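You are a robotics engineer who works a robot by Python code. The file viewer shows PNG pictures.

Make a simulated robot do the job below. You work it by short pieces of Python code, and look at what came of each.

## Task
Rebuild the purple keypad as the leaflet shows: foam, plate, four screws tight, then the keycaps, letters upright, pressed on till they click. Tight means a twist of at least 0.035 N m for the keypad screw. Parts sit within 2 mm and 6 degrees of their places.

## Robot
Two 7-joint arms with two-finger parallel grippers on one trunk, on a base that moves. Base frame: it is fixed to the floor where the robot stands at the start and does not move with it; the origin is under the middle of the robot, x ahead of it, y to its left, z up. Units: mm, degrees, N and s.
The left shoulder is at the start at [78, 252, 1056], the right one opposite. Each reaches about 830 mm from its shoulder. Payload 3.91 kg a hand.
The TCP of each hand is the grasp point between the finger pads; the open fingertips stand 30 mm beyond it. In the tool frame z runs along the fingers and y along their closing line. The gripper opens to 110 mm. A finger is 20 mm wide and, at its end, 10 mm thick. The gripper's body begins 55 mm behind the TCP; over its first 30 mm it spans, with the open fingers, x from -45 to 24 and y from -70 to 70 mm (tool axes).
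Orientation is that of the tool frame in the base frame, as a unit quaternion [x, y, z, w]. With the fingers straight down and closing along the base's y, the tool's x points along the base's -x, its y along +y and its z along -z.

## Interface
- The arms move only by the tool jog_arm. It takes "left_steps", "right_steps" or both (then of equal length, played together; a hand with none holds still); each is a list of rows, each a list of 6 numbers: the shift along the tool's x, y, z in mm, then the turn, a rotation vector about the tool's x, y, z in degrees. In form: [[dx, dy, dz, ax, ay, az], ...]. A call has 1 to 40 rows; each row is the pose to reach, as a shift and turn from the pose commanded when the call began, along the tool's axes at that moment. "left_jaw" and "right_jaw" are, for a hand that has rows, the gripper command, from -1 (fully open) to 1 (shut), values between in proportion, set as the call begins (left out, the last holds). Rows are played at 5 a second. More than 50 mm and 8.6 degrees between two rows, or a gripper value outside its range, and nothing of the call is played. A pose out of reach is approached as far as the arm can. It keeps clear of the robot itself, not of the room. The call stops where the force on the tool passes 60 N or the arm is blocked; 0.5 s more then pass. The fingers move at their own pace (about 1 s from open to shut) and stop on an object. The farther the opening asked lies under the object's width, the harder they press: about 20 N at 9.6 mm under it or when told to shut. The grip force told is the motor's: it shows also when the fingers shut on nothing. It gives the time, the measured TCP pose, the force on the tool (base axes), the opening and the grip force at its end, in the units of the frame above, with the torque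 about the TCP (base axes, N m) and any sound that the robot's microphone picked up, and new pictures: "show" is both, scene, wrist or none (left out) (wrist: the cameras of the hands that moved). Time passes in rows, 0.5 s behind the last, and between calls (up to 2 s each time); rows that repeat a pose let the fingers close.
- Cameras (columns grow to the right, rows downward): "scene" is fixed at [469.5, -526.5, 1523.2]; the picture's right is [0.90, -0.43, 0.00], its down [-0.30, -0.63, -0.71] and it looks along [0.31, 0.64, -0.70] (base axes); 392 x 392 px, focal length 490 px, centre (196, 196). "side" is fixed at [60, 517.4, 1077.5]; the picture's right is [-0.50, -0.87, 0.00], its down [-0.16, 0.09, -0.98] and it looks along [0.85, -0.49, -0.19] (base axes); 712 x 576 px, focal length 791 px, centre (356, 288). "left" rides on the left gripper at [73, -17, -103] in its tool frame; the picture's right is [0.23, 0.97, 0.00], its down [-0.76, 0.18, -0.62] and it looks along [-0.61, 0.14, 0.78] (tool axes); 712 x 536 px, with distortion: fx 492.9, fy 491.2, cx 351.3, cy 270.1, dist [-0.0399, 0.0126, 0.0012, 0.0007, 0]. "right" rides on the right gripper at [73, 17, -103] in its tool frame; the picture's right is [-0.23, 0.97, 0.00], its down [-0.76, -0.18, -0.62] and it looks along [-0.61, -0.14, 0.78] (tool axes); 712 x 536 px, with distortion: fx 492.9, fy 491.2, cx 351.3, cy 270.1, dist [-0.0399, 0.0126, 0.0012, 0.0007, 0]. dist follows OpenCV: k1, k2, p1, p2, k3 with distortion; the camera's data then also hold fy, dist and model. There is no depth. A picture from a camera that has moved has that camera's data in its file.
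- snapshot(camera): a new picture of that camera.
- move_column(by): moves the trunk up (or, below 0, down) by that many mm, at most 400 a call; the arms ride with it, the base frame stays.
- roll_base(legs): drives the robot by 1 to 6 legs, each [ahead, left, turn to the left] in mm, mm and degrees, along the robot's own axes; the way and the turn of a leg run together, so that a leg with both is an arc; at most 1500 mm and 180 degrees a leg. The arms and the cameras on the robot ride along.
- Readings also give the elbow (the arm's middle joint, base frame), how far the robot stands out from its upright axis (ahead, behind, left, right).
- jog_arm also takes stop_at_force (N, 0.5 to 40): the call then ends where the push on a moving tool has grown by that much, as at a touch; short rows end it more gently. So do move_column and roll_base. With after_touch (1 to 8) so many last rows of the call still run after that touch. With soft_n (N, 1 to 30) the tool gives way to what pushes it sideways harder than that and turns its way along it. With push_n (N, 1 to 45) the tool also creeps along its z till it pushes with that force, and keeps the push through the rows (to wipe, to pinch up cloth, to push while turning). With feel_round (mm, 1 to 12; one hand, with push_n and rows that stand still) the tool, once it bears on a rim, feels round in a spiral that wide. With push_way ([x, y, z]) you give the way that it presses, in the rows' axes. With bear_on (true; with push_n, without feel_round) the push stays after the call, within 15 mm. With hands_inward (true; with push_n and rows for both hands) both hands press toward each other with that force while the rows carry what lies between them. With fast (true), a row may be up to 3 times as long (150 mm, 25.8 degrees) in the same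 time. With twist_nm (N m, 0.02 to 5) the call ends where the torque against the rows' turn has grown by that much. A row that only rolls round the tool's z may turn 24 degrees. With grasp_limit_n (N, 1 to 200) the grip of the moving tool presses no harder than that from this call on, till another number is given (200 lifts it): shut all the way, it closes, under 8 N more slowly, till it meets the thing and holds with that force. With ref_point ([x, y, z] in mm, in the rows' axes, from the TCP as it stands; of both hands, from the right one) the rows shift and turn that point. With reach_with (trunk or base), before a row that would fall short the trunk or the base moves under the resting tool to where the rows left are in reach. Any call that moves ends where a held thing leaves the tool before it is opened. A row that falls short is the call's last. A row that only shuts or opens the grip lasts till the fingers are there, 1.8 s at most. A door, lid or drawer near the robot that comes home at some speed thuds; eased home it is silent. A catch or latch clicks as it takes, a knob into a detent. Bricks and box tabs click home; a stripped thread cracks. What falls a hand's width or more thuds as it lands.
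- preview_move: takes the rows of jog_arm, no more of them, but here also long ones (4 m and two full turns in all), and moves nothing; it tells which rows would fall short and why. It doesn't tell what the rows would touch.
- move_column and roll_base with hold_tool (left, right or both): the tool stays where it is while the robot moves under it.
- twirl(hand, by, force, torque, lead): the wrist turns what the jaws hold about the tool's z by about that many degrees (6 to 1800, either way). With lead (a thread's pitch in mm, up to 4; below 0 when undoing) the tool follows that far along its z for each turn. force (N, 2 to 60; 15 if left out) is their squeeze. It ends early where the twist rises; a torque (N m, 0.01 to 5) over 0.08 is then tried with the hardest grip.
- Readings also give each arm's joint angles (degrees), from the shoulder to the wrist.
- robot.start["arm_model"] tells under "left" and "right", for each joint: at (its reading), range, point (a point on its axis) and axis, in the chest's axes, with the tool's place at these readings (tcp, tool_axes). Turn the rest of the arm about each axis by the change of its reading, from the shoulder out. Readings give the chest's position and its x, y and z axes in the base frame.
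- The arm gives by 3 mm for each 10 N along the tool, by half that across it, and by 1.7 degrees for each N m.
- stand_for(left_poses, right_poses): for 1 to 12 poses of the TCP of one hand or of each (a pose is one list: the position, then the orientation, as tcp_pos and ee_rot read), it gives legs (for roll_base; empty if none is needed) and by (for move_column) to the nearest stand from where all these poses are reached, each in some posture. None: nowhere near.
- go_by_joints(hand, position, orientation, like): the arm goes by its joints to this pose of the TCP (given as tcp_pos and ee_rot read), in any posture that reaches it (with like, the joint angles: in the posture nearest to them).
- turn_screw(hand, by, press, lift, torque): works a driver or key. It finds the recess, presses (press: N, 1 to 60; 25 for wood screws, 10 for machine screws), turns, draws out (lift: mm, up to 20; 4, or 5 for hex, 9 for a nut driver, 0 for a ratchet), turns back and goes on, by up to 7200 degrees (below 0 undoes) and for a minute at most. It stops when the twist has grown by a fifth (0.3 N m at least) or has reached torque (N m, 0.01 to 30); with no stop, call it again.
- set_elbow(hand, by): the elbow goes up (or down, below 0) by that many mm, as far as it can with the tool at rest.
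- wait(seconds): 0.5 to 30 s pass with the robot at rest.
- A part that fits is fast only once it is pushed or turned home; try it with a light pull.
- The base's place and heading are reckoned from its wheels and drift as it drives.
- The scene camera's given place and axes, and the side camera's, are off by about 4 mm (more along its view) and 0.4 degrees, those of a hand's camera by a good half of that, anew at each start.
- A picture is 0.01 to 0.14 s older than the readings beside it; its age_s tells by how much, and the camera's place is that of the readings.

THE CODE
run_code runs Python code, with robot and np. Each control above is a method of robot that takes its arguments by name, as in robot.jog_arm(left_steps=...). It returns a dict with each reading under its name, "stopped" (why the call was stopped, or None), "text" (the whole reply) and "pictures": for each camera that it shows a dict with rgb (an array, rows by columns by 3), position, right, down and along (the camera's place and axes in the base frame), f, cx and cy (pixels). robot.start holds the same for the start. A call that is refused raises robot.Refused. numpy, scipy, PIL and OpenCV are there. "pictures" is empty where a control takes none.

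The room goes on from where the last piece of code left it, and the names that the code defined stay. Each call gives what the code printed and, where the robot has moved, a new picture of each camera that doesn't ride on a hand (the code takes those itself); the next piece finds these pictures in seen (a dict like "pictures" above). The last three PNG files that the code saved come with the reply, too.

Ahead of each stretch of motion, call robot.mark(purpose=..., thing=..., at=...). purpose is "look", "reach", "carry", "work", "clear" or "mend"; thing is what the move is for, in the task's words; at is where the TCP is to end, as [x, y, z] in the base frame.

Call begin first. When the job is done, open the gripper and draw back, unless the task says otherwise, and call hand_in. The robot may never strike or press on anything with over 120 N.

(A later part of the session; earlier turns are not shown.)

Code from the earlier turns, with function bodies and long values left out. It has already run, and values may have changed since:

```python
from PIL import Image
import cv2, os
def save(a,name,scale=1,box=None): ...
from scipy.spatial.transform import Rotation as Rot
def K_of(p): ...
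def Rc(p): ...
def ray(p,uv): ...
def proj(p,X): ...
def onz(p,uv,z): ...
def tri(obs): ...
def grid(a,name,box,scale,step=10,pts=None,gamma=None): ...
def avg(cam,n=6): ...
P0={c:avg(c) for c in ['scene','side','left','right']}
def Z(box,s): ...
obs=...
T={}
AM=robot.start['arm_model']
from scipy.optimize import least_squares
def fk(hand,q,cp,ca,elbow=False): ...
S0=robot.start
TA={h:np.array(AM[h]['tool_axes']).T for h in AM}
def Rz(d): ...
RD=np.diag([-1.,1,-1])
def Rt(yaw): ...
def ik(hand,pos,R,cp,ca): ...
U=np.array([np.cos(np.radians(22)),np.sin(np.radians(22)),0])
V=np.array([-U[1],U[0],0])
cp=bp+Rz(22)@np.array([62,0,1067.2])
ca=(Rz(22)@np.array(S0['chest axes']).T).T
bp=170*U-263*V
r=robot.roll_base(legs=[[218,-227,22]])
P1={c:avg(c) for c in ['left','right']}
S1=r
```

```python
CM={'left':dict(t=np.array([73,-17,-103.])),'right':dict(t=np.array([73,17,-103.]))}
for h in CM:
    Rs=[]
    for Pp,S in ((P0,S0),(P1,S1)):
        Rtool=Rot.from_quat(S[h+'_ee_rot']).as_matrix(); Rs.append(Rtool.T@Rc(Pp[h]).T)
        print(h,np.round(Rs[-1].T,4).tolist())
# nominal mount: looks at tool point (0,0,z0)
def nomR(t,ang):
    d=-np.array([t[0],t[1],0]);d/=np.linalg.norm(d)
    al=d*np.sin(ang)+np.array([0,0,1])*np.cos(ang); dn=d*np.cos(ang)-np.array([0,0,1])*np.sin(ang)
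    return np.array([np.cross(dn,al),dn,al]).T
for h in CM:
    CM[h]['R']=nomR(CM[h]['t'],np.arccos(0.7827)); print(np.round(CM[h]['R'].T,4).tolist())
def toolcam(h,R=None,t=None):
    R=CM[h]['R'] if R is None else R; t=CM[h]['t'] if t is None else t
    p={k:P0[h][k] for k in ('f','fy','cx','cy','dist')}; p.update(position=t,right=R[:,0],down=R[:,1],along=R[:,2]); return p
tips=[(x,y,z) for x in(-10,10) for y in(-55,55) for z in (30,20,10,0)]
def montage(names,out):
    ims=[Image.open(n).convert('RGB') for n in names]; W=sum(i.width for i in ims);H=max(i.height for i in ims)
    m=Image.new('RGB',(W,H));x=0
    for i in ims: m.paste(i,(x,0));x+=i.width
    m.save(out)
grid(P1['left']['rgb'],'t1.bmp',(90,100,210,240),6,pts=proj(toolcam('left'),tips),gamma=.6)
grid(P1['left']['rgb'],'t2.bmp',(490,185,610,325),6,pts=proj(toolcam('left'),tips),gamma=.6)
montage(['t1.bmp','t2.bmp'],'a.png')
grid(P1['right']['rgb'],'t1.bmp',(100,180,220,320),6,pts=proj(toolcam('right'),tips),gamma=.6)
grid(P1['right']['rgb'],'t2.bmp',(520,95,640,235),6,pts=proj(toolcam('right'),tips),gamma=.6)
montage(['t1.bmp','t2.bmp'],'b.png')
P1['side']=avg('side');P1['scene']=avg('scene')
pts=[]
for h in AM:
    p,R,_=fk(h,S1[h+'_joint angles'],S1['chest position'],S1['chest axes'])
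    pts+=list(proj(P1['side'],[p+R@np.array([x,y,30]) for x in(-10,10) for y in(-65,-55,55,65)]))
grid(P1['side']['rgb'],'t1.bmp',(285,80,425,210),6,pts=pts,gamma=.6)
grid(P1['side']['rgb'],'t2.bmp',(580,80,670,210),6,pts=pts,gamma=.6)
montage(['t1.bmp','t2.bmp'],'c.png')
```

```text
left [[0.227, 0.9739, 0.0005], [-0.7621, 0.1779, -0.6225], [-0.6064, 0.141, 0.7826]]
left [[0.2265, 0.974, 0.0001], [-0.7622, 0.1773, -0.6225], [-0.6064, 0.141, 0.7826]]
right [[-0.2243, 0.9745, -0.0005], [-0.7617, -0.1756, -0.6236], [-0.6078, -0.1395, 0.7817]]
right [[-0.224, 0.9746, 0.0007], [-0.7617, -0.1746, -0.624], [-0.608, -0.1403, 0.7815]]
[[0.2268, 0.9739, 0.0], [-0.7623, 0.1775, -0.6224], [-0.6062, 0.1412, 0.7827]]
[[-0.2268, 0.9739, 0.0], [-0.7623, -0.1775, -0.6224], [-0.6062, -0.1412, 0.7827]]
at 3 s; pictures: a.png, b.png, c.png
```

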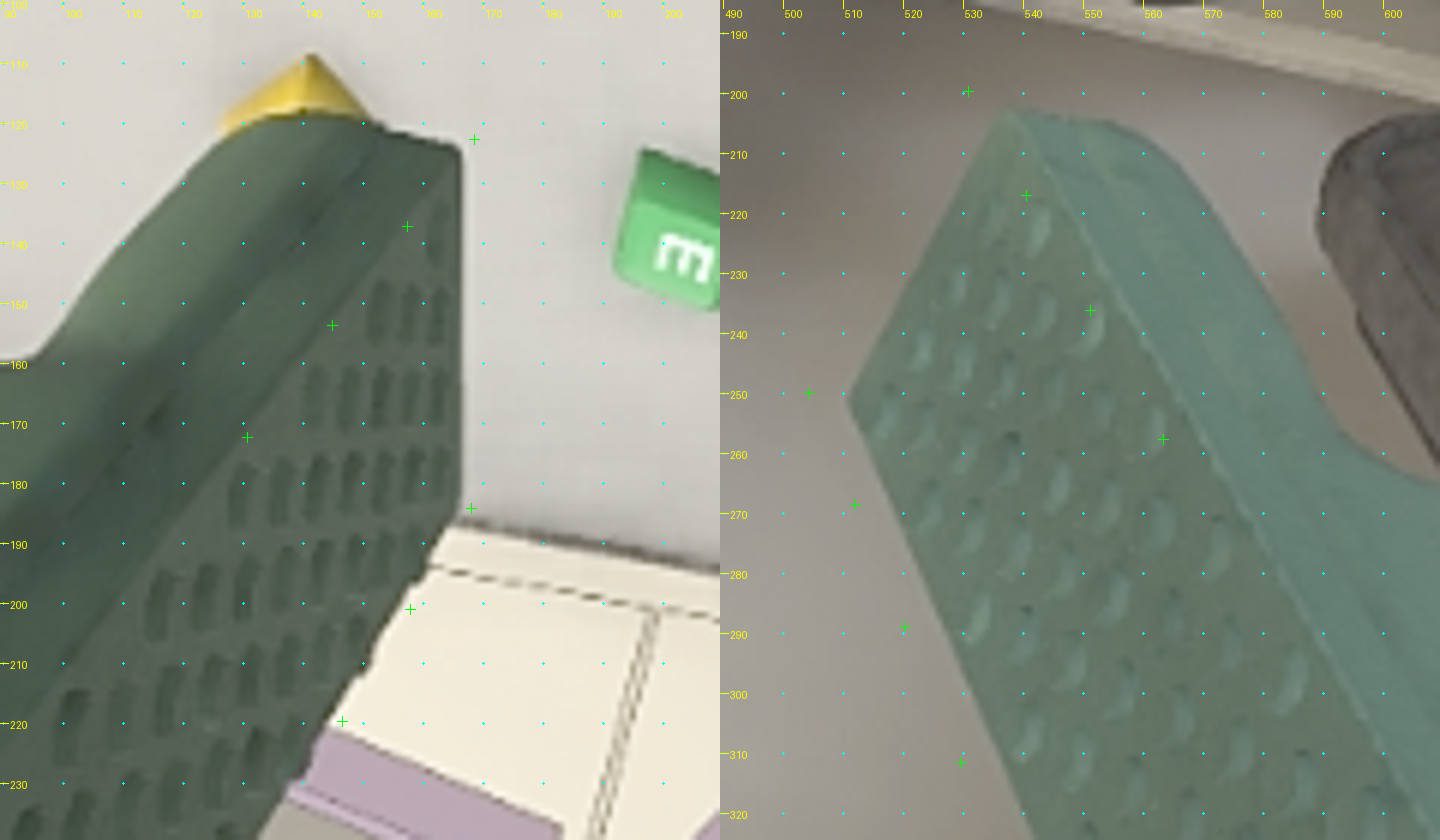

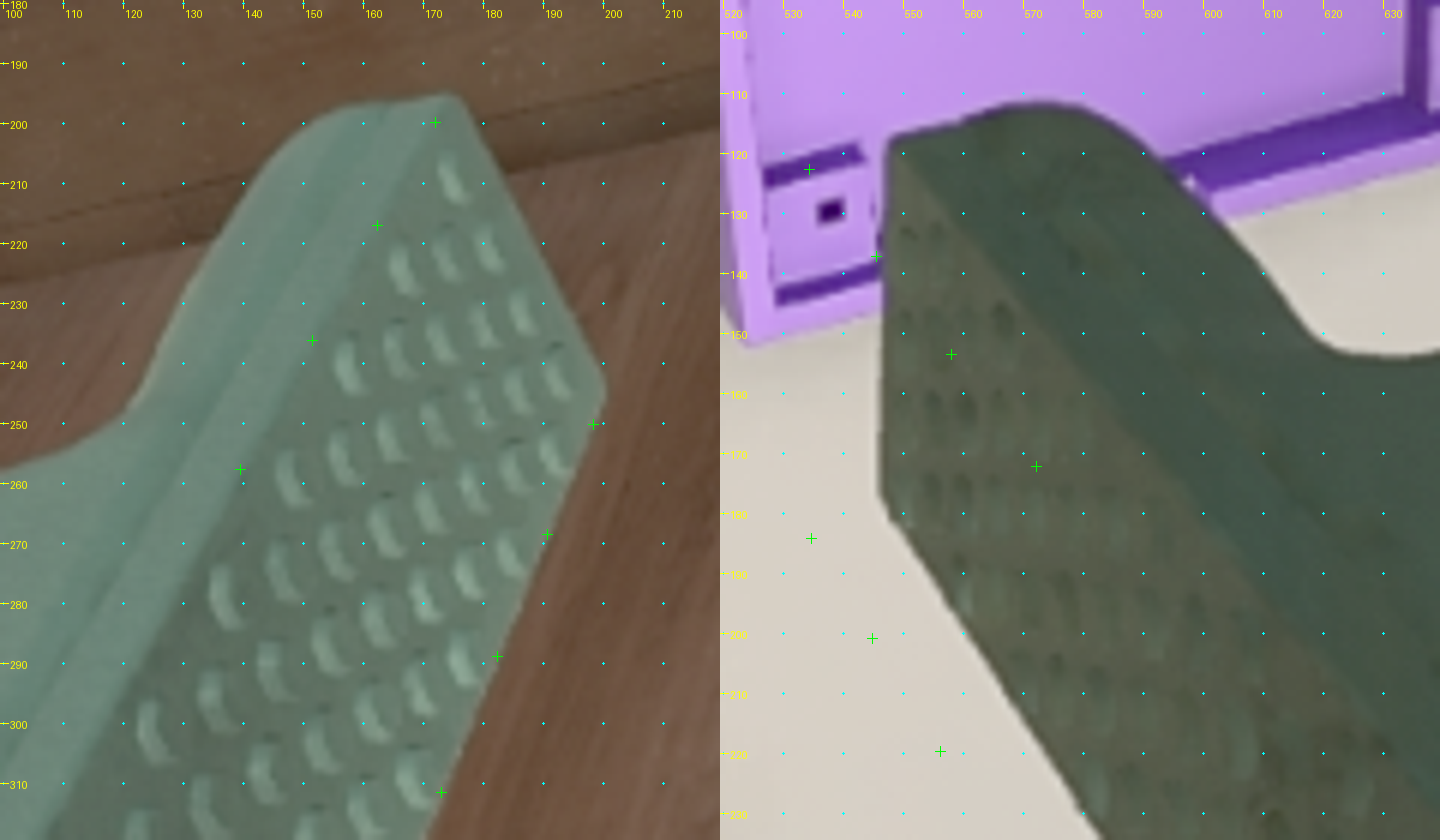

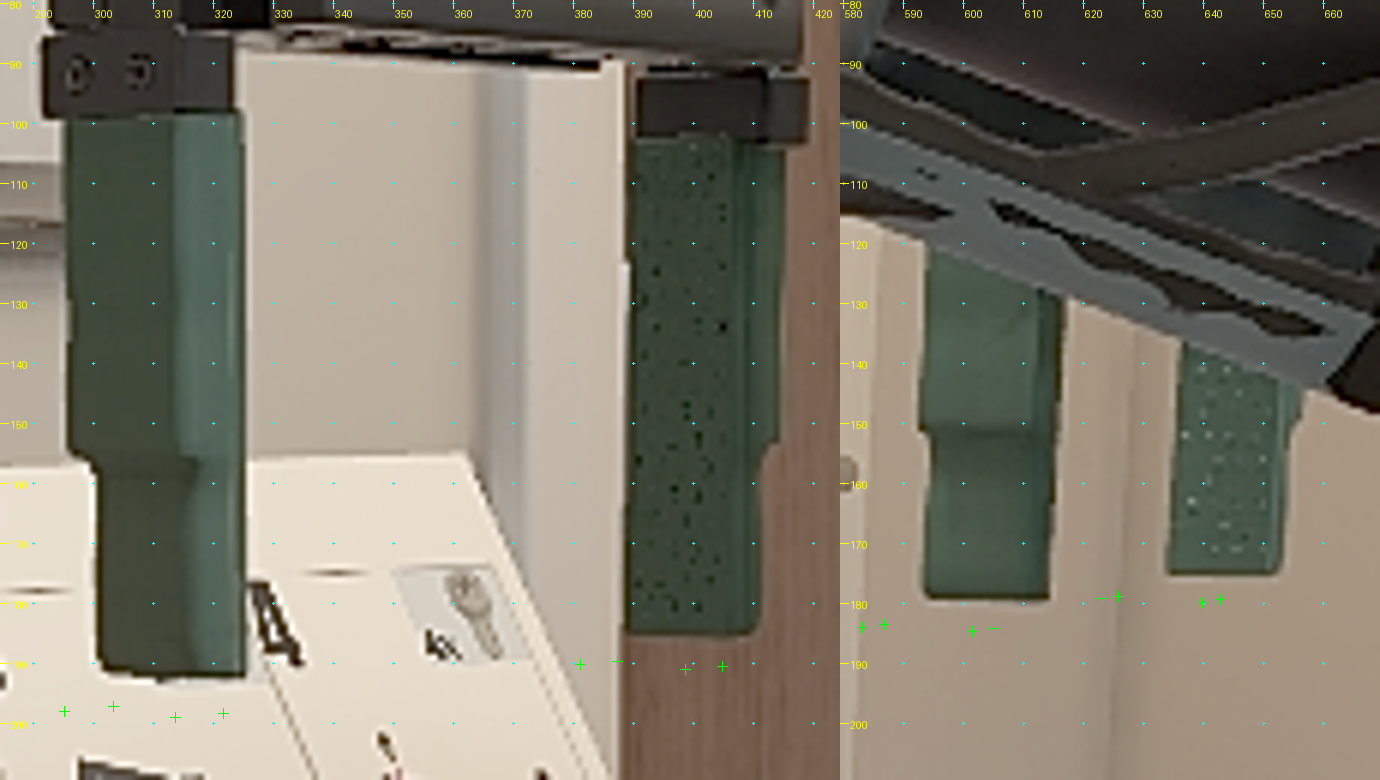

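```python
VIEWS={}; OBS={}; TOBS={'left':[],'right':[]}; XOBS=[]
CH=[]
def toolpose(h,r,pic=None):
    # blend of the independent readings of the pose
    p,R,_=fk(h,r[h+'_joint angles'],r['chest position'],r['chest axes'])
    Rq=Rot.from_quat(r[h+'_ee_rot']); Rm=Rot.concatenate([Rot.from_matrix(R),Rq]).mean().as_matrix()
    ps=[p,np.array(r[h+'_tcp_pos'])]
    if pic is not None: ps.append(pic['position']-Rm@np.array([73,-17 if h=='left' else 17,-103.]))
    return np.mean(ps,0),Rm
def addview(n,h,r,pic,pre=False):
    p,R=toolpose(h,r,pic); VIEWS[n]=dict(h=h,p=p,R=R,pre=pre,rgb=pic['rgb'],r=r,cpos=pic['position'])
addview('left','left',S0,P0['left'],True);addview('right','right',S0,P0['right'],True)
addview('L1','left',S1,P1['left']);addview('R1','right',S1,P1['right'])
for k,o in obs.items(): OBS[k]=dict(o)
def add(view,z,**kw):
    for k,v in kw.items(): OBS.setdefault(k,{})[view]=z(*v)
add('R1',Z((435,0),5),c_nr=(393,276),c_nl=(1209,32),c_fl=(1165,572),c_fr=(447,766),ch_nr=(489,322),ch_nl=(1072,153),ch_fl=(1053,505),ch_fr=(517,650),S=(1252,810),W=(157,535),ci_nl=(1170,78),ci_fl=(1138,551),ci_fr=(470,732),ci_nr=(425,294),c_nr_b=(360,239))
add('scene',Z((85,140),8),ch_nr=(850,1113),ch_nl=(584,940),ch_fl=(724,810),ch_fr=(986,971),W=(1076,1188),c_nr_b=(861,1217))
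add('R1',Z((305,155),6),A=(262,184),blk_nl=(1153,641),blk_nr=(67,836),blk_fl=(1165,821),blk_fr=(127,1001),blk_nlb=(1098,489),blk_nrb=(81,680),s1=(1031,773),s2=(845,806),s3=(660,838),s4=(479,870),drv_hole=(222,899))
add('L1',Z((180,0),5),pl_nr=(500,365),pl_nl=(1152,508),pl_fl=(1033,909),pl_fr=(443,791),h_nr=(551,436),h_nl=(1080,551),h_fl=(993,856),h_fr=(503,757),f3=(1239,220),f4=(1106,296),f5=(639,189),f6=(543,56),S=(182,373),E=(121,712),D=(959,1299))
add('right',Z((480,180),5),c_nr=(133,622),c_nr_b=(113,560),ch_nr=(219,608),ch_nl=(600,412))
add('left',Z((0,140),6),ch_fl=(948,483),ci_fl=(1021,537),ci_nr=(152,274))
add('side',Z((215,365),4.5),ch_fr=(1180,98),c_nr_b=(1444,184))
za,zb=Z((90,100),6),Z((490,185),6)
TOBS['left']=[((10,-55,30),za(462,146)),((-10,-55,30),za(462,505)),((10,55,30),zb(289,106)),((-10,55,30),zb(126,402))]
za,zb=Z((100,180),6),Z((520,95),6)
TOBS['right']=[((10,-55,30),za(457,93)),((-10,-55,30),za(609,392)),((10,55,30),zb(167,137)),((-10,55,30),zb(157,499))]
za,zb=Z((285,80),6),Z((580,80),6)
XOBS=[('L1',(10,55,30),'side',za(246,677)),('L1',(-10,-55,30),'side',za(624,633)),('R1',(10,55,30),'side',zb(209,600)),('R1',(-10,-55,30),'side',zb(326,574))]
CM0={h:dict(CM[h]) for h in CM}
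def rv(x): return Rot.from_rotvec(np.radians(x)).as_matrix()
def fproj(p,X):
    Y=np.array([p['right'],p['down'],p['along']])@(X-p['position']); x,y=Y[:2]/Y[2]
    if 'dist' in p:
        k1,k2,p1,p2,_=p['dist'];r2=x*x+y*y;s=1+k1*r2+k2*r2*r2
        x,y=x*s+2*p1*x*y+p2*(r2+2*x*x),y*s+p1*(r2+2*y*y)+2*p2*x*y
    return np.array([p['f']*x+p['cx'],p.get('fy',p['f'])*y+p['cy']])
LEVEL=[['pl_nl','pl_fl','pl_fr','pl_nr','h_nl','h_fl','h_fr','h_nr'],['f%d'%i for i in range(1,9)],['c_nl','c_fl','c_fr','c_nr','ci_nl','ci_fl','ci_fr','ci_nr'],['ch_nl','ch_fl','ch_fr','ch_nr'],['s1','s2','s3','s4'],['blk_nl','blk_nr','blk_fl','blk_fr','drv_hole'],['blk_nlb','blk_nrb','c_nl_b','c_nr_b'],list('QWEASD')]
def BA(verbose=True):
    global CAM,DR
    vs=list(VIEWS); lv=set(sum(LEVEL,[])); ks=[k for k in OBS if len(OBS[k])>1 or k in lv]
    n0=27+6*len(vs)
    def unpack(x):
        cams={};tp={};cm={}
        D=Rz(x[26]);o=np.array([260,-187,0.]);dr=lambda p:o+D@(p-o)+np.array([x[24],x[25],0])
        for i,c in enumerate(['scene','side']):
            p={k:P0[c][k] for k in('f','cx','cy')};R=D@rv(x[6*i+3:6*i+6])@Rc(P0[c]).T
            p.update(position=dr(P0[c]['position']+x[6*i:6*i+3]),right=R[:,0],down=R[:,1],along=R[:,2]);cams[c]=p
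        for i,h in enumerate(['left','right']):
            cm[h]=dict(t=CM0[h]['t']+x[12+6*i:15+6*i],R=rv(x[15+6*i:18+6*i])@CM0[h]['R'])
        for i,n in enumerate(vs):
            v=VIEWS[n];e=x[27+6*i:33+6*i];p=v['p']+e[:3];R=rv(e[3:])@v['R']
            if v['pre']: p=dr(p);R=D@R
            tp[n]=(p,R);h=v['h'];cams[n]=toolcam(h,R@cm[h]['R'],p+R@cm[h]['t'])
        return cams,tp,cm,dict(zip(ks,x[n0:].reshape(-1,3)))
    sig=np.r_[[4,4,4,.4,.4,.4]*2,[2,2,2,.25,.25,.25]*2,[8,8,.6],[.5,.5,.5,.05,.05,.05]*len(vs)]
    lab=[]
    def f(x):
        cams,tp,cm,X=unpack(x);res=[x[:n0]/sig];lab.clear()
        for k in ks:
            for n,uv in OBS[k].items():
                e=fproj(cams[n],X[k])-uv;res.append(e/.45);lab.append((k,n,e))
        for h in TOBS:
            c=toolcam(h,cm[h]['R'],cm[h]['t'])
            for Y,uv in TOBS[h]: e=fproj(c,np.array(Y))-uv;res.append(e/.7);lab.append((Y,h,e))
        for n,Y,c,uv in XOBS:
            e=fproj(cams[c],tp[n][0]+tp[n][1]@np.array(Y))-uv;res.append(e/.6);lab.append((Y,n,e))
        for L in LEVEL:
            z=np.array([X[k][2] for k in L if k in X]);res.append((z-z.mean())/.1)
        return np.concatenate(res)
    x0=np.zeros(n0+3*len(ks));c0=unpack(x0)[0]
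    for i,k in enumerate(ks):
        o=[(c0[n],uv) for n,uv in OBS[k].items()]
        x0[n0+3*i:n0+3*i+3]=tri(o)[0] if len(o)>1 else onz(*o[0],800)
    s=least_squares(f,x0,loss='soft_l1',f_scale=2,max_nfev=25)
    f(s.x);CAM,tp,cm,X=unpack(s.x);T.update(X);CM.update(cm)
    for n in vs: VIEWS[n]['fit']=tp[n]
    if verbose:
        print('cost',s.cost);print('scene',s.x[:6],'side',s.x[6:12]);print('L',s.x[12:18],'R',s.x[18:24],'drift',s.x[24:27])
        for i,n in enumerate(vs): print(n,s.x[27+6*i:33+6*i])
        for k,n,e in lab:
            if np.linalg.norm(e)>1.1: print('res',k,n,e)
BA()
for k in T: print(k,T[k])
def rect(pre):
    nl,fl,fr,nr=[T[pre+s] for s in('nl','fl','fr','nr')]
    a=(fl-nl+fr-nr)/2;b=(nl-nr+fl-fr)/2
    print(pre,(nl+fl+fr+nr)/4,np.linalg.norm(a),np.linalg.norm(b),np.degrees(np.arctan2(a[1],a[0])),np.degrees(np.arctan2(-b[0],b[1])))
for p in ['pl_','h_','c_','ci_','ch_','blk_']: rect(p)
```

```text
cost 184.8968900994843
scene [ 0.49  0.6  -1.61  0.06 -0.08 -0.08] side [ 5.52 -1.63 -4.77  0.06 -0.21 -0.02]
L [-1.51  0.27  1.62  0.07  0.33  0.31] R [-1.65 -4.43  1.53 -0.59 -0.19 -0.13] drift [ 1.33 -0.66 -0.  ]
left [-1.78  0.09  2.67 -0.04 -0.01  0.02]
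right [ 0.1   0.01  0.36 -0.   -0.02  0.01]
L1 [-4.17  0.21  1.7   0.05  0.07 -0.07]
R1 [-6.82 -0.34  1.85  0.03  0.04 -0.05]
res pl_nl L1 [0.59 1.02]
res c_nl_b scene [-0.56  1.04]
res ch_nl right [ 0.4  -1.19]
res ch_fr side [-0.36  1.28]
res (-10, -55, 30) left [0.7  2.57]
res (10, 55, 30) left [-2.59 -1.98]
res (-10, 55, 30) left [-2.11 -0.02]
res (-10, -55, 30) right [1.23 1.87]
res (10, 55, 30) right [-1.19 -2.39]
res (-10, -55, 30) L1 [-2.85  0.48]
res (-10, -55, 30) R1 [-2.34  0.73]
pl_nl [679.17 236.54 801.32]
pl_fl [741.41 261.7  801.32]
pl_fr [778.05 172.19 801.34]
pl_nr [715.55 146.91 801.31]
h_nl [690.06 231.23 801.33]
h_fl [737.68 250.67 801.34]
h_fr [767.61 177.32 801.33]
h_nr [720.07 157.85 801.33]
f1 [598.24 187.08 802.87]
f2 [605.51 205.78 802.86]
f3 [640.65 219.91 802.86]
f4 [659.12 211.27 802.88]
f5 [684.17 150.3  802.87]
f6 [677.17 131.13 802.86]
f7 [641.53 116.99 802.85]
f8 [622.83 125.76 802.84]
b_nl [579.77 196.88 787.27]
b_nr [616.7  105.64 787.37]
c_nl [638.54  30.11 804.21]
c_fl [707.79  64.47 804.22]
c_fr [755.39 -31.85 804.19]
c_nr [686.37 -66.05 804.15]
c_nl_b [637.29  30.39 785.99]
S [745.33 109.54 794.28]
E [798.45 124.38 794.34]
Q [816.76  75.86 794.33]
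D [816.26 302.28 794.33]
s1 [871.45 -38.25 829.04]
s2 [881.67 -63.84 829.05]
s3 [891.99 -89.48 829.05]
s4 [ 902.35 -114.97  829.05]
drv_hole [ 917.9  -151.91  824.84]
drv_top [ 918.87 -149.98  940.36]
blk_nl [848.01 -26.56 824.79]
blk_nr [ 908.2  -177.09  824.82]
blk_fl [880.68 -13.01 824.81]
blk_fr [ 941.65 -163.86  824.83]
blk_nlb [847.88 -25.78 785.96]
blk_nrb [ 908.59 -176.78  785.97]
A [ 810.7  -162.32  794.32]
ch_nr [691.61 -48.01 798.68]
ch_nl [656.57  23.45 798.38]
ch_fl [702.64  46.54 798.35]
ch_fr [737.73 -25.29 798.07]
W [730.44 -84.8  794.33]
ci_nl [644.7   28.3  804.16]
ci_fl [705.51  58.89 804.18]
ci_fr [749.85 -30.   804.16]
ci_nr [688.22 -60.4  804.12]
c_nr_b [685.98 -65.9  785.95]
pl_ [728.55 204.33 801.32] 67.27845537291743 96.72301754999212 22.01293517888599 22.176164543560322
h_ [728.85 204.27 801.33] 51.40538310648523 79.24950050634509 22.236540801332318 22.218368132809392
c_ [697.02  -0.83 804.19] 77.16493735750556 107.41669280990665 26.371795455415956 26.3713921860493
ci_ [697.07  -0.8  804.16] 68.39825338996906 99.06774075622137 26.47838159436019 26.320807261283043
ch_ [697.14  -0.83 798.37] 51.47423314858813 79.77251494956835 26.420192405708878 26.076176505654818
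blk_ [894.63 -95.13 824.81] 35.669450137275795 162.4146733643726 22.04245015623252 21.901129644189236
at 3 s; pictures: none, as the robot has not moved
```

```python
from scipy.sparse import lil_matrix
def BA(verbose=True,ps=.5):
    global CAM,FG
    vs=list(VIEWS); lv=set(sum(LEVEL,[])); ks=[k for k in OBS if len(OBS[k])>1 or k in lv]
    n1=30;n0=n1+6*len(vs)
    def fg(Y,x): return np.array([Y[0]+np.sign(Y[0])*x[27],Y[1]+np.sign(Y[1])*x[28],Y[2]+x[29]])
    def unpack(x):
        cams={};tp={};cm={}
        D=Rz(x[26]);o=np.array([260,-187,0.]);dr=lambda p:o+D@(p-o)+np.array([x[24],x[25],0])
        for i,c in enumerate(['scene','side']):
            p={k:P0[c][k] for k in('f','cx','cy')};R=D@rv(x[6*i+3:6*i+6])@RC0[c]
            p.update(position=dr(P0[c]['position']+RC0[c]@x[6*i:6*i+3]),right=R[:,0],down=R[:,1],along=R[:,2]);cams[c]=p
        for i,h in enumerate(['left','right']):
            cm[h]=dict(t=CM0[h]['t']+CM0[h]['R']@x[12+6*i:15+6*i],R=rv(x[15+6*i:18+6*i])@CM0[h]['R'])
        for i,n in enumerate(vs):
            v=VIEWS[n];e=x[n1+6*i:n1+6+6*i];p=v['p']+e[:3];R=rv(e[3:])@v['R']
            if v['pre']: p=dr(p);R=D@R
            tp[n]=(p,R);h=v['h'];cams[n]=toolcam(h,R@cm[h]['R'],p+R@cm[h]['t'])
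        return cams,tp,cm,dict(zip(ks,x[n0:].reshape(-1,3)))
    sig=np.r_[[4,4,10,.4,.4,.4]*2,[2.3,2.3,5,.25,.25,.25]*2,[8,8,.6],[.5,1,.7],[ps,ps,ps,.05,.05,.05]*len(vs)]
    lab=[]
    def f(x):
        cams,tp,cm,X=unpack(x);res=[x[:n0]/sig];lab.clear()
        for k in ks:
            for n,uv in OBS[k].items():
                e=fproj(cams[n],X[k])-uv;res.append(e/.45/(1+(e@e)/1.5)**.25);lab.append((k,n,e))
        for h in TOBS:
            c=toolcam(h,cm[h]['R'],cm[h]['t'])
            for Y,uv in TOBS[h]: e=fproj(c,fg(Y,x))-uv;res.append(e/.7);lab.append((Y,h,e))
        for n,Y,c,uv in XOBS:
            e=fproj(cams[c],tp[n][0]+tp[n][1]@fg(Y,x))-uv;res.append(e/.6);lab.append((Y,n,e))
        for L in LEVEL:
            z=np.array([X[k][2] for k in L if k in X]);res.append((z-z.mean())/.1)
        return np.concatenate(res)
    x0=np.zeros(n0+3*len(ks));c0=unpack(x0)[0]
    for i,k in enumerate(ks):
        o=[(c0[n],uv) for n,uv in OBS[k].items()]
        x0[n0+3*i:n0+3*i+3]=T[k] if k in T else tri(o)[0] if len(o)>1 else onz(*o[0],800)
    x=x0
    for it in range(10):
        r0=f(x);J=np.array([(f(x+1e-3*e)-r0)/1e-3 for e in np.eye(len(x))]).T
        d=np.linalg.lstsq(J,-r0,rcond=None)[0];s=1
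        while (f(x+s*d)**2).sum()>(r0**2).sum() and s>.01:s/=2
        x=x+s*d
        if np.abs(s*d).max()<.02:break
    r0=f(x);CAM,tp,cm,X=unpack(x);T.update(X);CM.update(cm);FG=x[27:30];sd=np.sqrt(np.diag(np.linalg.inv(J.T@J)))
    for n in vs: VIEWS[n]['fit']=tp[n]
    if verbose:
        print('it',it,'chi2',(r0**2).sum(),len(r0)-len(x));print('scene',x[:6],'side',x[6:12]);print('L',x[12:18],sd[12:18],'\nR',x[18:24],sd[18:24],'\ndrift',x[24:27],'finger',FG,sd[27:30],'pt sd',sd[n0:n0+3])
        for i,n in enumerate(vs): print(n,x[n1+6*i:n1+6+6*i])
        for k,n,e in lab:
            if np.linalg.norm(e)>1.1: print('res',k,n,e)
RC0={c:Rc(P0[c]).T for c in ['scene','side']}
import time;t=time.time();BA();print(time.time()-t)
for p in ['pl_','h_','c_','ci_','ch_','blk_']: rect(p)
for k in ['f%d'%i for i in range(1,9)]+list('QWEASD')+['s1','s4','drv_hole','drv_top','c_nr_b']: print(k,T[k])
```

```text
it 9 chi2 97.13943545890514 237
scene [-0.02 -2.19 -4.47 -0.29 -0.34 -0.16] side [ 0.09  5.21  5.53  0.05 -0.13  0.33]
L [-0.52 -0.33  0.84  0.08  0.    0.08] [0.41 0.52 0.86 0.12 0.12 0.1 ] 
R [-2.43  0.61  0.36  0.1  -0.4  -0.19] [0.39 0.52 0.87 0.12 0.11 0.09] 
drift [ 5.28 -3.81  0.37] finger [-0.25  1.   -0.1 ] [0.09 0.27 0.66] pt sd [0.73 0.81 1.13]
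left [-0.15  0.01 -0.01 -0.    0.01 -0.  ]
right [ 0.16 -0.05  0.17 -0.   -0.02 -0.  ]
L1 [ 0.14  0.01 -0.27  0.01 -0.01 -0.01]
R1 [-0.15  0.01  0.15 -0.   -0.    0.01]
res c_nl_b scene [0.1  1.19]
res ci_nl R1 [ 2.85 -2.77]
2.7277255058288574
pl_ [735.56 204.99 796.71] 68.2685614102232 97.72741158097367 22.411253816304352 22.684859335314787
h_ [735.88 204.94 796.72] 52.129021650954115 80.08430955713483 22.633558250496126 22.730536371272727
c_ [704.79  -1.72 800.77] 77.85831756952346 107.70663366064278 26.747839780375394 26.870499676837472
ci_ [704.23  -1.58 800.76] 69.481501084834 100.139167154204 26.08349231201538 27.08575936207195
ch_ [704.78  -1.85 795.08] 51.95949457372644 79.9195570930561 26.630105644771543 26.639014628577492
blk_ [907.25 -94.82 819.78] 36.40209054644972 165.31290046000473 22.086370497953844 22.74143617275755
f1 [603.71 186.2  798.5 ]
f2 [610.86 205.12 798.5 ]
f3 [646.35 219.92 798.49]
f4 [665.09 211.37 798.51]
f5 [690.87 150.06 798.5 ]
f6 [683.92 130.66 798.5 ]
f7 [648.22 115.98 798.48]
f8 [629.2  124.65 798.48]
Q [826.88  75.99 789.37]
W [739.48 -85.36 789.37]
E [807.35 124.72 789.39]
A [ 821.98 -163.45  789.37]
S [753.33 109.42 789.36]
D [824.36 305.17 789.38]
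s1 [882.65 -37.19 824.23]
s4 [ 915.16 -114.7   824.24]
drv_hole [ 931.72 -152.17  819.8 ]
drv_top [ 932.29 -149.21  936.43]
c_nr_b [694.48 -66.94 781.25]
at 3 s; pictures: none, as the robot has not moved
```

```python
del OBS['ci_nl']
from scipy.spatial.transform import Slerp
CMD={h:[VIEWS[n]['fit'][0].copy(),Rt(22.2)] for h,n in (('left','L1'),('right','R1'))}
for h,n in (('left','L1'),('right','R1')): print(h,Rot.from_matrix(VIEWS[n]['fit'][1]@RD).as_euler('xyz',degrees=True))
LOG=[]
def jaw(w): return float(np.clip(1-2*w/110,-1,1))
def plan(h,wps,R=None,step=35,rot=(0,1),rad=25,n=None,hold=0):
    p0,R0=CMD[h]; R=R0 if R is None else R
    W=[p0]+[np.array(w,float) for w in wps]; pts=[W[0]]
    for i in range(1,len(W)-1):
        a,b,c=W[i-1:i+2];la,lc=np.linalg.norm(a-b),np.linalg.norm(c-b)
        A=b+(a-b)/la*min(rad,la/2);C=b+(c-b)/lc*min(rad,lc/2)
        pts+=[(1-t)**2*A+2*t*(1-t)*b+t*t*C for t in np.linspace(0,1,12)]
    pts.append(W[-1]);pts=np.array(pts);s=np.r_[0,np.cumsum(np.linalg.norm(np.diff(pts,axis=0),axis=1)+1e-9)]
    w=Rot.from_matrix(R0.T@R).as_rotvec(degrees=True)
    def ease(t): return .45*t+.55*t*t*(3-2*t)
    if n is None: n=int(max(1,np.ceil(s[-1]*1.28/step),np.ceil(np.linalg.norm(w)/(rot[1]-rot[0])/8.2)))
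    rows=[]
    for t in np.arange(1,n+1)/n:
        p=np.array([np.interp(ease(t)*s[-1],s,pts[:,k]) for k in range(3)])
        rows.append([float(v) for v in np.r_[R0.T@(p-p0),w*np.clip((t-rot[0])/(rot[1]-rot[0]),0,1)]])
    return rows+[rows[-1]]*hold,W[-1],R
def rep(h,r):
    p,R=toolpose(h,r);f=fk(h,r[h+'_joint angles'],r['chest position'],r['chest axes'])[0]
    print(h,'t',r['time_s'],'stop',r['stopped'],'cmd',CMD[h][0],'tcp',r[h+'_tcp_pos'],'fk',f,'rpy',Rot.from_matrix(R@RD).as_euler('xyz',degrees=True),'\n  F',r[h+'_force'],'open',r[h+'_opening'],'grip',r[h+'_grasp_force'],'q',r[h+'_joint angles'],'chest',r['chest position'])
    std=set(S1.keys())
    for k in r:
        if k not in std: print('  ',k,r[k])
    for l in r['text'].split('\n'):
        if l.split(':')[0] not in r: print('  >',l)
def move(h,wps,R=None,w=None,step=35,rot=(0,1),rad=25,n=None,hold=0,**kw):
    rows,p,R=plan(h,wps,R,step,rot,rad,n,hold)
    a={h+'_steps':rows}
    if w is not None:a[h+'_jaw']=jaw(w)
    r=robot.jog_arm(**a,**kw)
    if r['stopped'] or 'push_n' in kw: CMD[h]=[toolpose(h,r)[0],R]
    else: CMD[h]=[p,R]
    LOG.append((h,CMD[h][0].copy(),R,r));rep(h,r);return r
def look(name,h,r):
    pic=avg(h,5);addview(name,h,r,pic);v=VIEWS[name];v['cmd']=(CMD[h][0].copy(),CMD[h][1].copy())
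    CAM[name]=toolcam(h,v['R']@CM[h]['R'],v['p']+v['R']@CM[h]['t']);print(name,'pose',v['p'],'minus cmd',v['p']-CMD[h][0]);return v
FC=np.mean([T['f%d'%i] for i in range(1,9)],0)
robot.mark(purpose='reach',thing='foam',at=[FC[0],FC[1],825.5])
r=move('left',[FC+[0,0,30+25]],Rt(22.5),step=45)
v=look('L2','left',r)
grid(v['rgb'],'a.png',(0,0,712,420),2,step=50,pts=proj(CAM['L2'],[T[k] for k in T if k[0] in 'fphSEQD']))
```

```text
left [ 0.    0.03 22.3 ]
right [ 0.01  0.03 22.18]
left t 4.6 stop None cmd [647.28 168.   853.49] tcp [646.1, 166.1, 851.9] fk [646.13 165.28 852.92] rpy [ 0.04 -0.04 22.21] 
  F [-0.2, -0.9, 0.1] open 110.1 grip 0.0 q [128.3, 41.4, -100.1, 109.1, 92.1, -82.8, 67.1] chest [315.7, -165.3, 1069.6]
   left joints allow a turn about the tool's z of [240.0, -100.0]
L2 pose [646.78 165.97 852.8 ] minus cmd [-0.5  -2.03 -0.7 ]
at 5 s; pictures: scene, side, a.png
```

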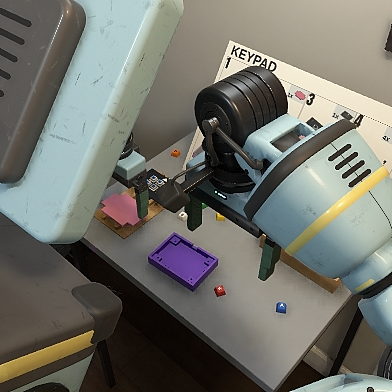

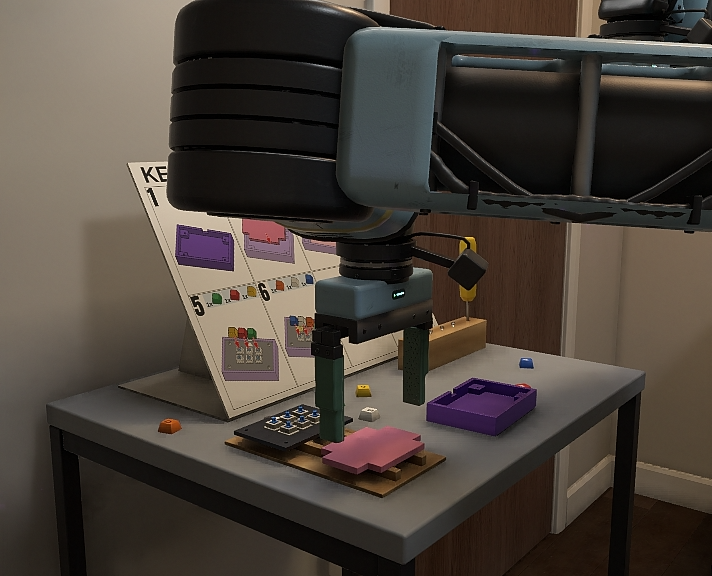

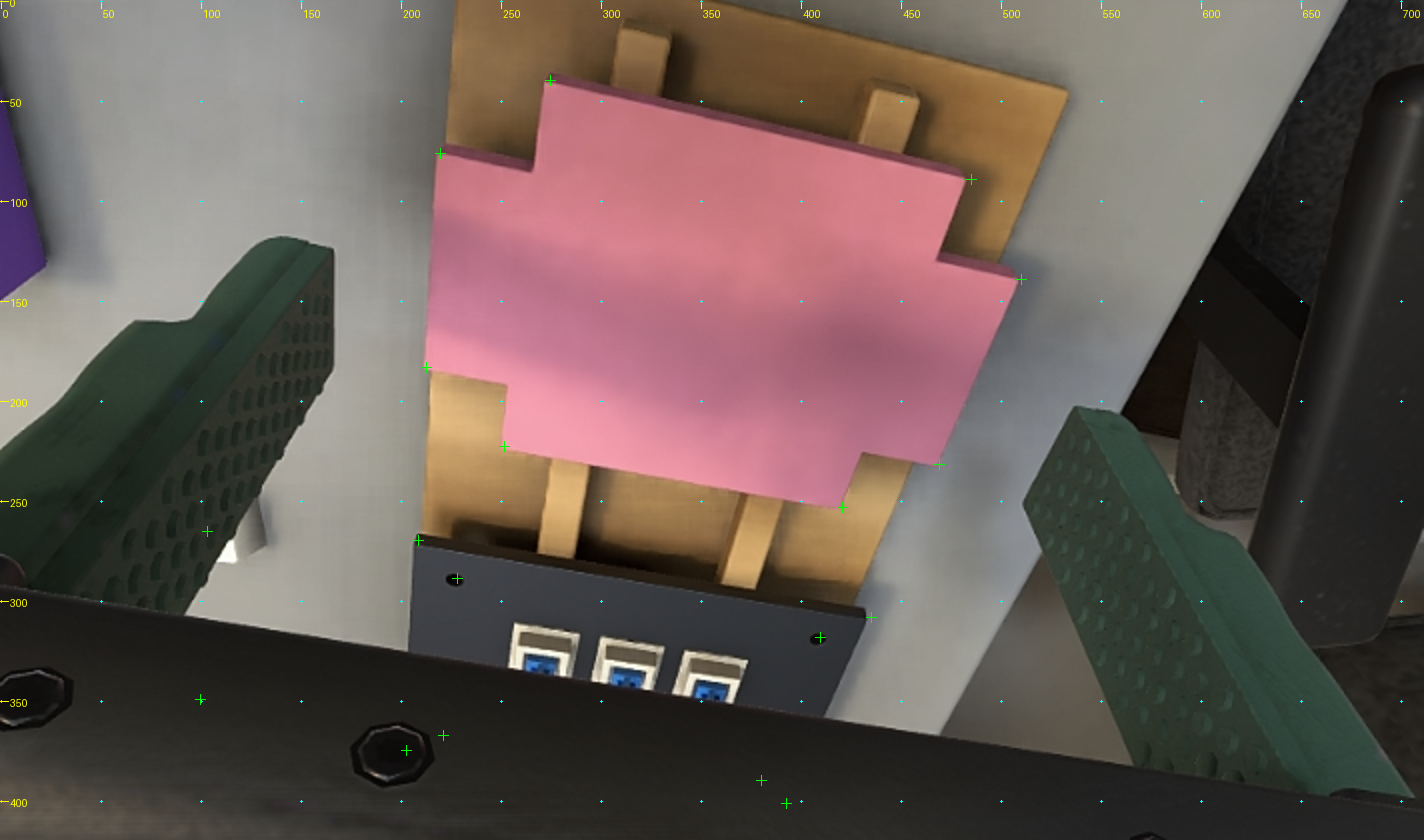

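```python
from scipy.ndimage import map_coordinates,gaussian_filter
def edge(img,a,b,w=3,m=.15,N=24,chan=None):
    a,b=np.array(a,float),np.array(b,float);d=(b-a)/np.linalg.norm(b-a);nrm=np.array([-d[1],d[0]])
    s=np.arange(-w,w+.01,.25);pts=[]
    for t in np.linspace(m,1-m,N):
        c=a+(b-a)*t;g=0
        for k in (range(3) if chan is None else [chan]):
            pr=lambda o:np.mean([map_coordinates(img[:,:,k],(c+j*d+np.outer(s+o,nrm)).T[::-1],order=1) for j in(-1,0,1)],0)
            g=g+(pr(.75)-pr(-.75))**2
        i=g.argmax();sel=np.abs(s-s[i])<=1.25;pts.append(c+nrm*(g[sel]@s[sel]/g[sel].sum()))
    pts=np.array(pts,np.float32);l=cv2.fitLine(pts,cv2.DIST_HUBER,.3,.01,.01).ravel().astype(float);return l[2:],l[:2]
def isect(l1,l2):
    t=np.linalg.solve(np.array([l1[1],-l2[1]]).T,l2[0]-l1[0]);return l1[0]+t[0]*l1[1]
def poly(img,pts,**kw):
    n=len(pts);L=[edge(img,pts[i],pts[(i+1)%n],**kw) for i in range(n)];return np.array([isect(L[i-1],L[i]) for i in range(n)])
def blob(img,uv,R=7,dark=True):
    g=img.mean(2);c=np.array(uv,float)
    for _ in range(3):
        u,v=np.round(c).astype(int);W=g[v-R:v+R+1,u-R:u+R+1];yy,xx=np.mgrid[v-R:v+R+1,u-R:u+R+1]
        ring=np.hypot(xx-c[0],yy-c[1]);bg=np.median(W[(ring>R-1.5)&(ring<=R)]);D=(bg-W) if dark else (W-bg);D=D*(ring<=R)
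        wt=np.clip((D/D.max()-.3)/.4,0,1);c=np.array([(wt*xx).sum(),(wt*yy).sum()])/wt.sum()
    return c
z=Z((0,0),2);I=VIEWS['L2']['rgb']
q=poly(I,[z(*p) for p in [(965,179),(937,260),(1019,279),(939,465),(863,452),(842,508),(502,449),(507,384),(424,369),(438,153),(533,173),(545,82)]],w=2)
idn=lambda u,v:(u,v)
add('L2',idn,f1=q[0],f2=q[2],f3=q[3],f4=q[5],f5=q[6],f6=q[8],f7=q[9],f8=q[11],h_nr=blob(I,z(454,579)),h_nl=blob(I,z(818,638)),b_nl=z(1069,93))
BA()
for p in ['pl_','h_','c_','ch_']: rect(p)
FC=np.mean([T['f%d'%i] for i in range(1,9)],0);print(FC)
F=np.array([T['f%d'%i] for i in range(1,9)])-FC
def fit2d(M,X):
    M=np.array(M,float)[:,:2];X=np.array(X)[:,:2];m,x=M-M.mean(0),X-X.mean(0)
    zc=((m[:,0]-1j*m[:,1])*(x[:,0]+1j*x[:,1])).sum()/(m**2).sum();a=np.degrees(np.angle(zc))
    return X.mean(0)-Rz(a)[:2,:2]@M.mean(0),a,abs(zc)
FM=np.array([(-33.3,33.5),(-19,48.3),(19,48.3),(33.3,33.5),(33.3,-33.5),(19,-48.3),(-19,-48.3),(-33.3,-33.5)])
_,fa,s=fit2d(FM,F);print(fa,s,F@Rz(fa))
sd=avg('side');p,R=VIEWS['L2']['fit']
grid(sd['rgb'],'a.png',(290,370,460,500),7,pts=proj(CAM['side'],[p+R@np.array([x,y,30]) for x in(-10,10) for y in(-65,-56,56,65)]+[T['f%d'%i]-[0,0,d] for i in (1,2,3,8) for d in (0,5)]),gamma=.7)
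```

```text
it 9 chi2 111.62847717619428 259
scene [-0.38 -1.98 -3.41 -0.28 -0.34 -0.17] side [ 0.09  5.06  6.1   0.06 -0.13  0.31]
L [-0.4  -0.33  1.25  0.12  0.01  0.11] [0.35 0.5  0.75 0.1  0.1  0.09] 
R [-2.51  0.53  0.74  0.08 -0.41 -0.2 ] [0.35 0.51 0.79 0.11 0.1  0.08] 
drift [ 5.69 -4.09  0.38] finger [-0.28  0.85 -0.13] [0.09 0.22 0.66] pt sd [0.58 0.57 0.95]
left [-0.15 -0.04  0.07  0.    0.01 -0.  ]
right [ 0.17  0.    0.19  0.   -0.02 -0.  ]
L1 [ 0.23 -0.16 -0.26  0.01 -0.02 -0.01]
R1 [-0.08  0.02  0.15 -0.   -0.    0.01]
L2 [-0.17  0.17 -0.1  -0.01  0.01  0.  ]
res c_nl_b scene [0.08 1.2 ]
res drv_top scene [ 2.22 -0.6 ]
res drv_top side [-3.06  1.13]
pl_ [735.67 204.64 796.96] 68.1729886155058 97.58452726027811 22.402006123757705 22.678637594505105
h_ [736.02 204.59 796.97] 51.9863569348158 79.95584274426213 22.62676267284447 22.72661125622649
c_ [704.94  -1.86 801.  ] 77.76240971676567 107.57710914633078 26.76798198847094 26.87103193847363
ch_ [704.93  -1.98 795.33] 51.89743956749397 79.81990223309302 26.65371216795874 26.636569920163033
[647.46 167.65 798.71]
22.655987410352395 0.9990262742138077 [[-33.32  33.35  -0.  ]
 [-19.34  48.24   0.  ]
 [ 19.27  48.18  -0.  ]
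 [ 33.26  33.17   0.02]
 [ 33.37 -33.24   0.01]
 [ 19.39 -48.29   0.  ]
 [-19.3  -48.25  -0.01]
 [-33.34 -33.16  -0.02]]
at 5 s; pictures: a.png
```

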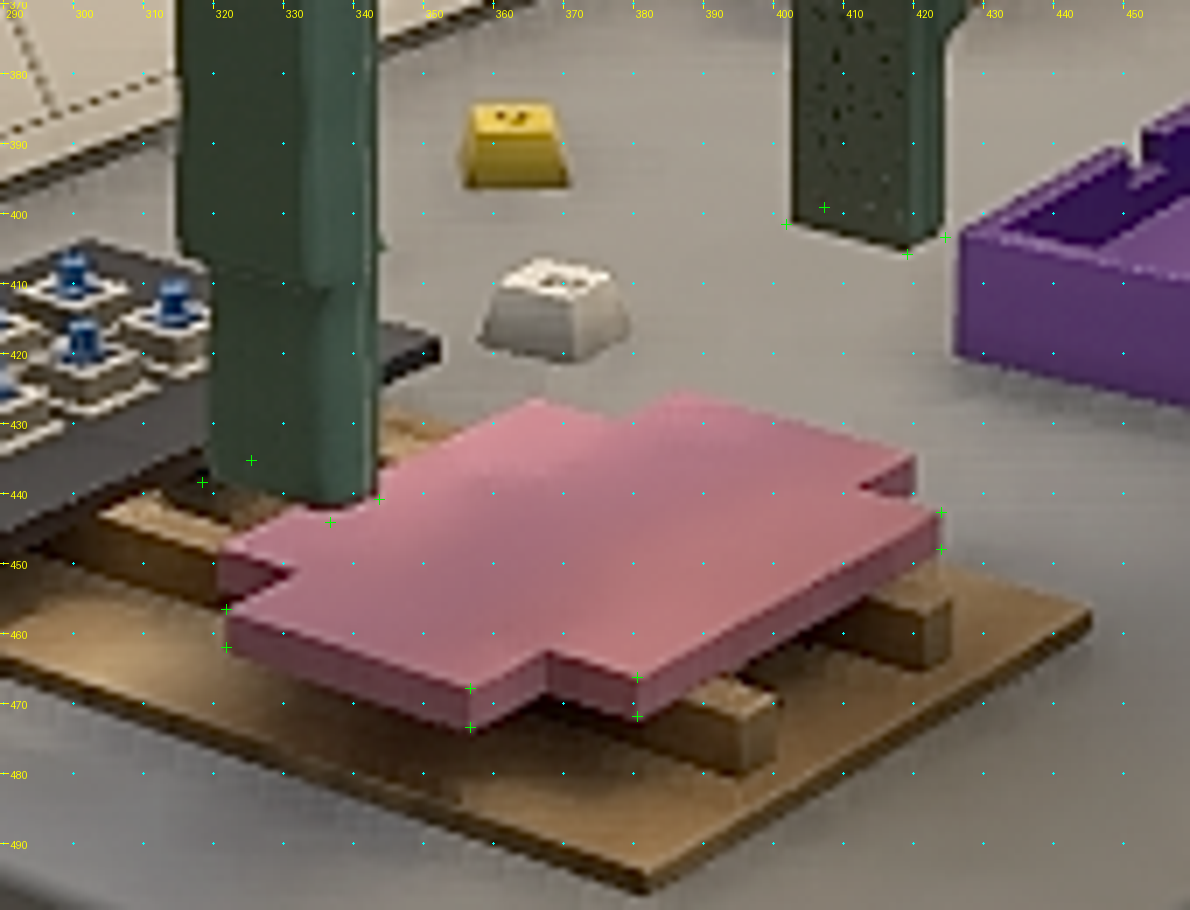

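```python
s=robot.snapshot(camera='left');print(s.keys(),s['text'],s['pictures']['left']['position'],VIEWS['L2']['cpos'])
print(np.abs(np.asarray(s['pictures']['left']['rgb'],float)-VIEWS['L2']['rgb']).mean(), blob(np.asarray(s['pictures']['left']['rgb'],float),z(454,579)),OBS['h_nr']['L2'])
CMD['left']=[x.copy() for x in VIEWS['L2']['fit']]
r=move('left',[FC+[0,0,30-3.3]],Rt(22.65),step=10)
v=look('L3','left',r)
grid(v['rgb'],'b.png',(0,0,712,420),2,step=50,pts=proj(CAM['L3'],[T[k] for k in T if k[0] in 'fphSEQD']))
def sideview(h,name,n,half=55,w=None,extra=[],scale=8):
    sd=avg('side');v=VIEWS[n];p,R=v.get('fit',(v['p'],v['R']));w=v['r'][h+'_opening']/2
    c=proj(CAM['side'],p+R@[0,0,30])[0].astype(int)
    grid(sd['rgb'],name,(c[0]-int(half*1.4),c[1]-half,c[0]+int(half*1.4),c[1]+half),scale,pts=proj(CAM['side'],[p+R@np.array([x,y,30]) for x in(-10,10) for y in(-w,w)]+list(extra)),gamma=.7);return sd
sd=sideview('left','a.png','L3')
```

```text
dict_keys(['stopped', 'text', 'taken', 'pictures']) taken [586.9 123.1 956.5] [586.9 123.1 956.5]
3.2198879199508075 [226.71 289.54] (np.float64(226.71869493893917), np.float64(289.5479251473358))
left t 5.9 stop None cmd [647.46 167.65 825.41] tcp [649.4, 169.1, 826.2] fk [648.81 168.5  826.34] rpy [-0.    0.   22.76] 
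  F [0.9, 0.4, -0.8] open 110.1 grip 0.1 q [125.4, 41.2, -101.1, 107.9, 89.3, -80.6, 67.1] chest [315.7, -165.4, 1069.6]
   left joints allow a turn about the tool's z of [240.0, -100.0]
L3 pose [648.91 168.97 826.15] minus cmd [1.45 1.32 0.74]
at 6 s; pictures: scene, side, b.png, a.png
```

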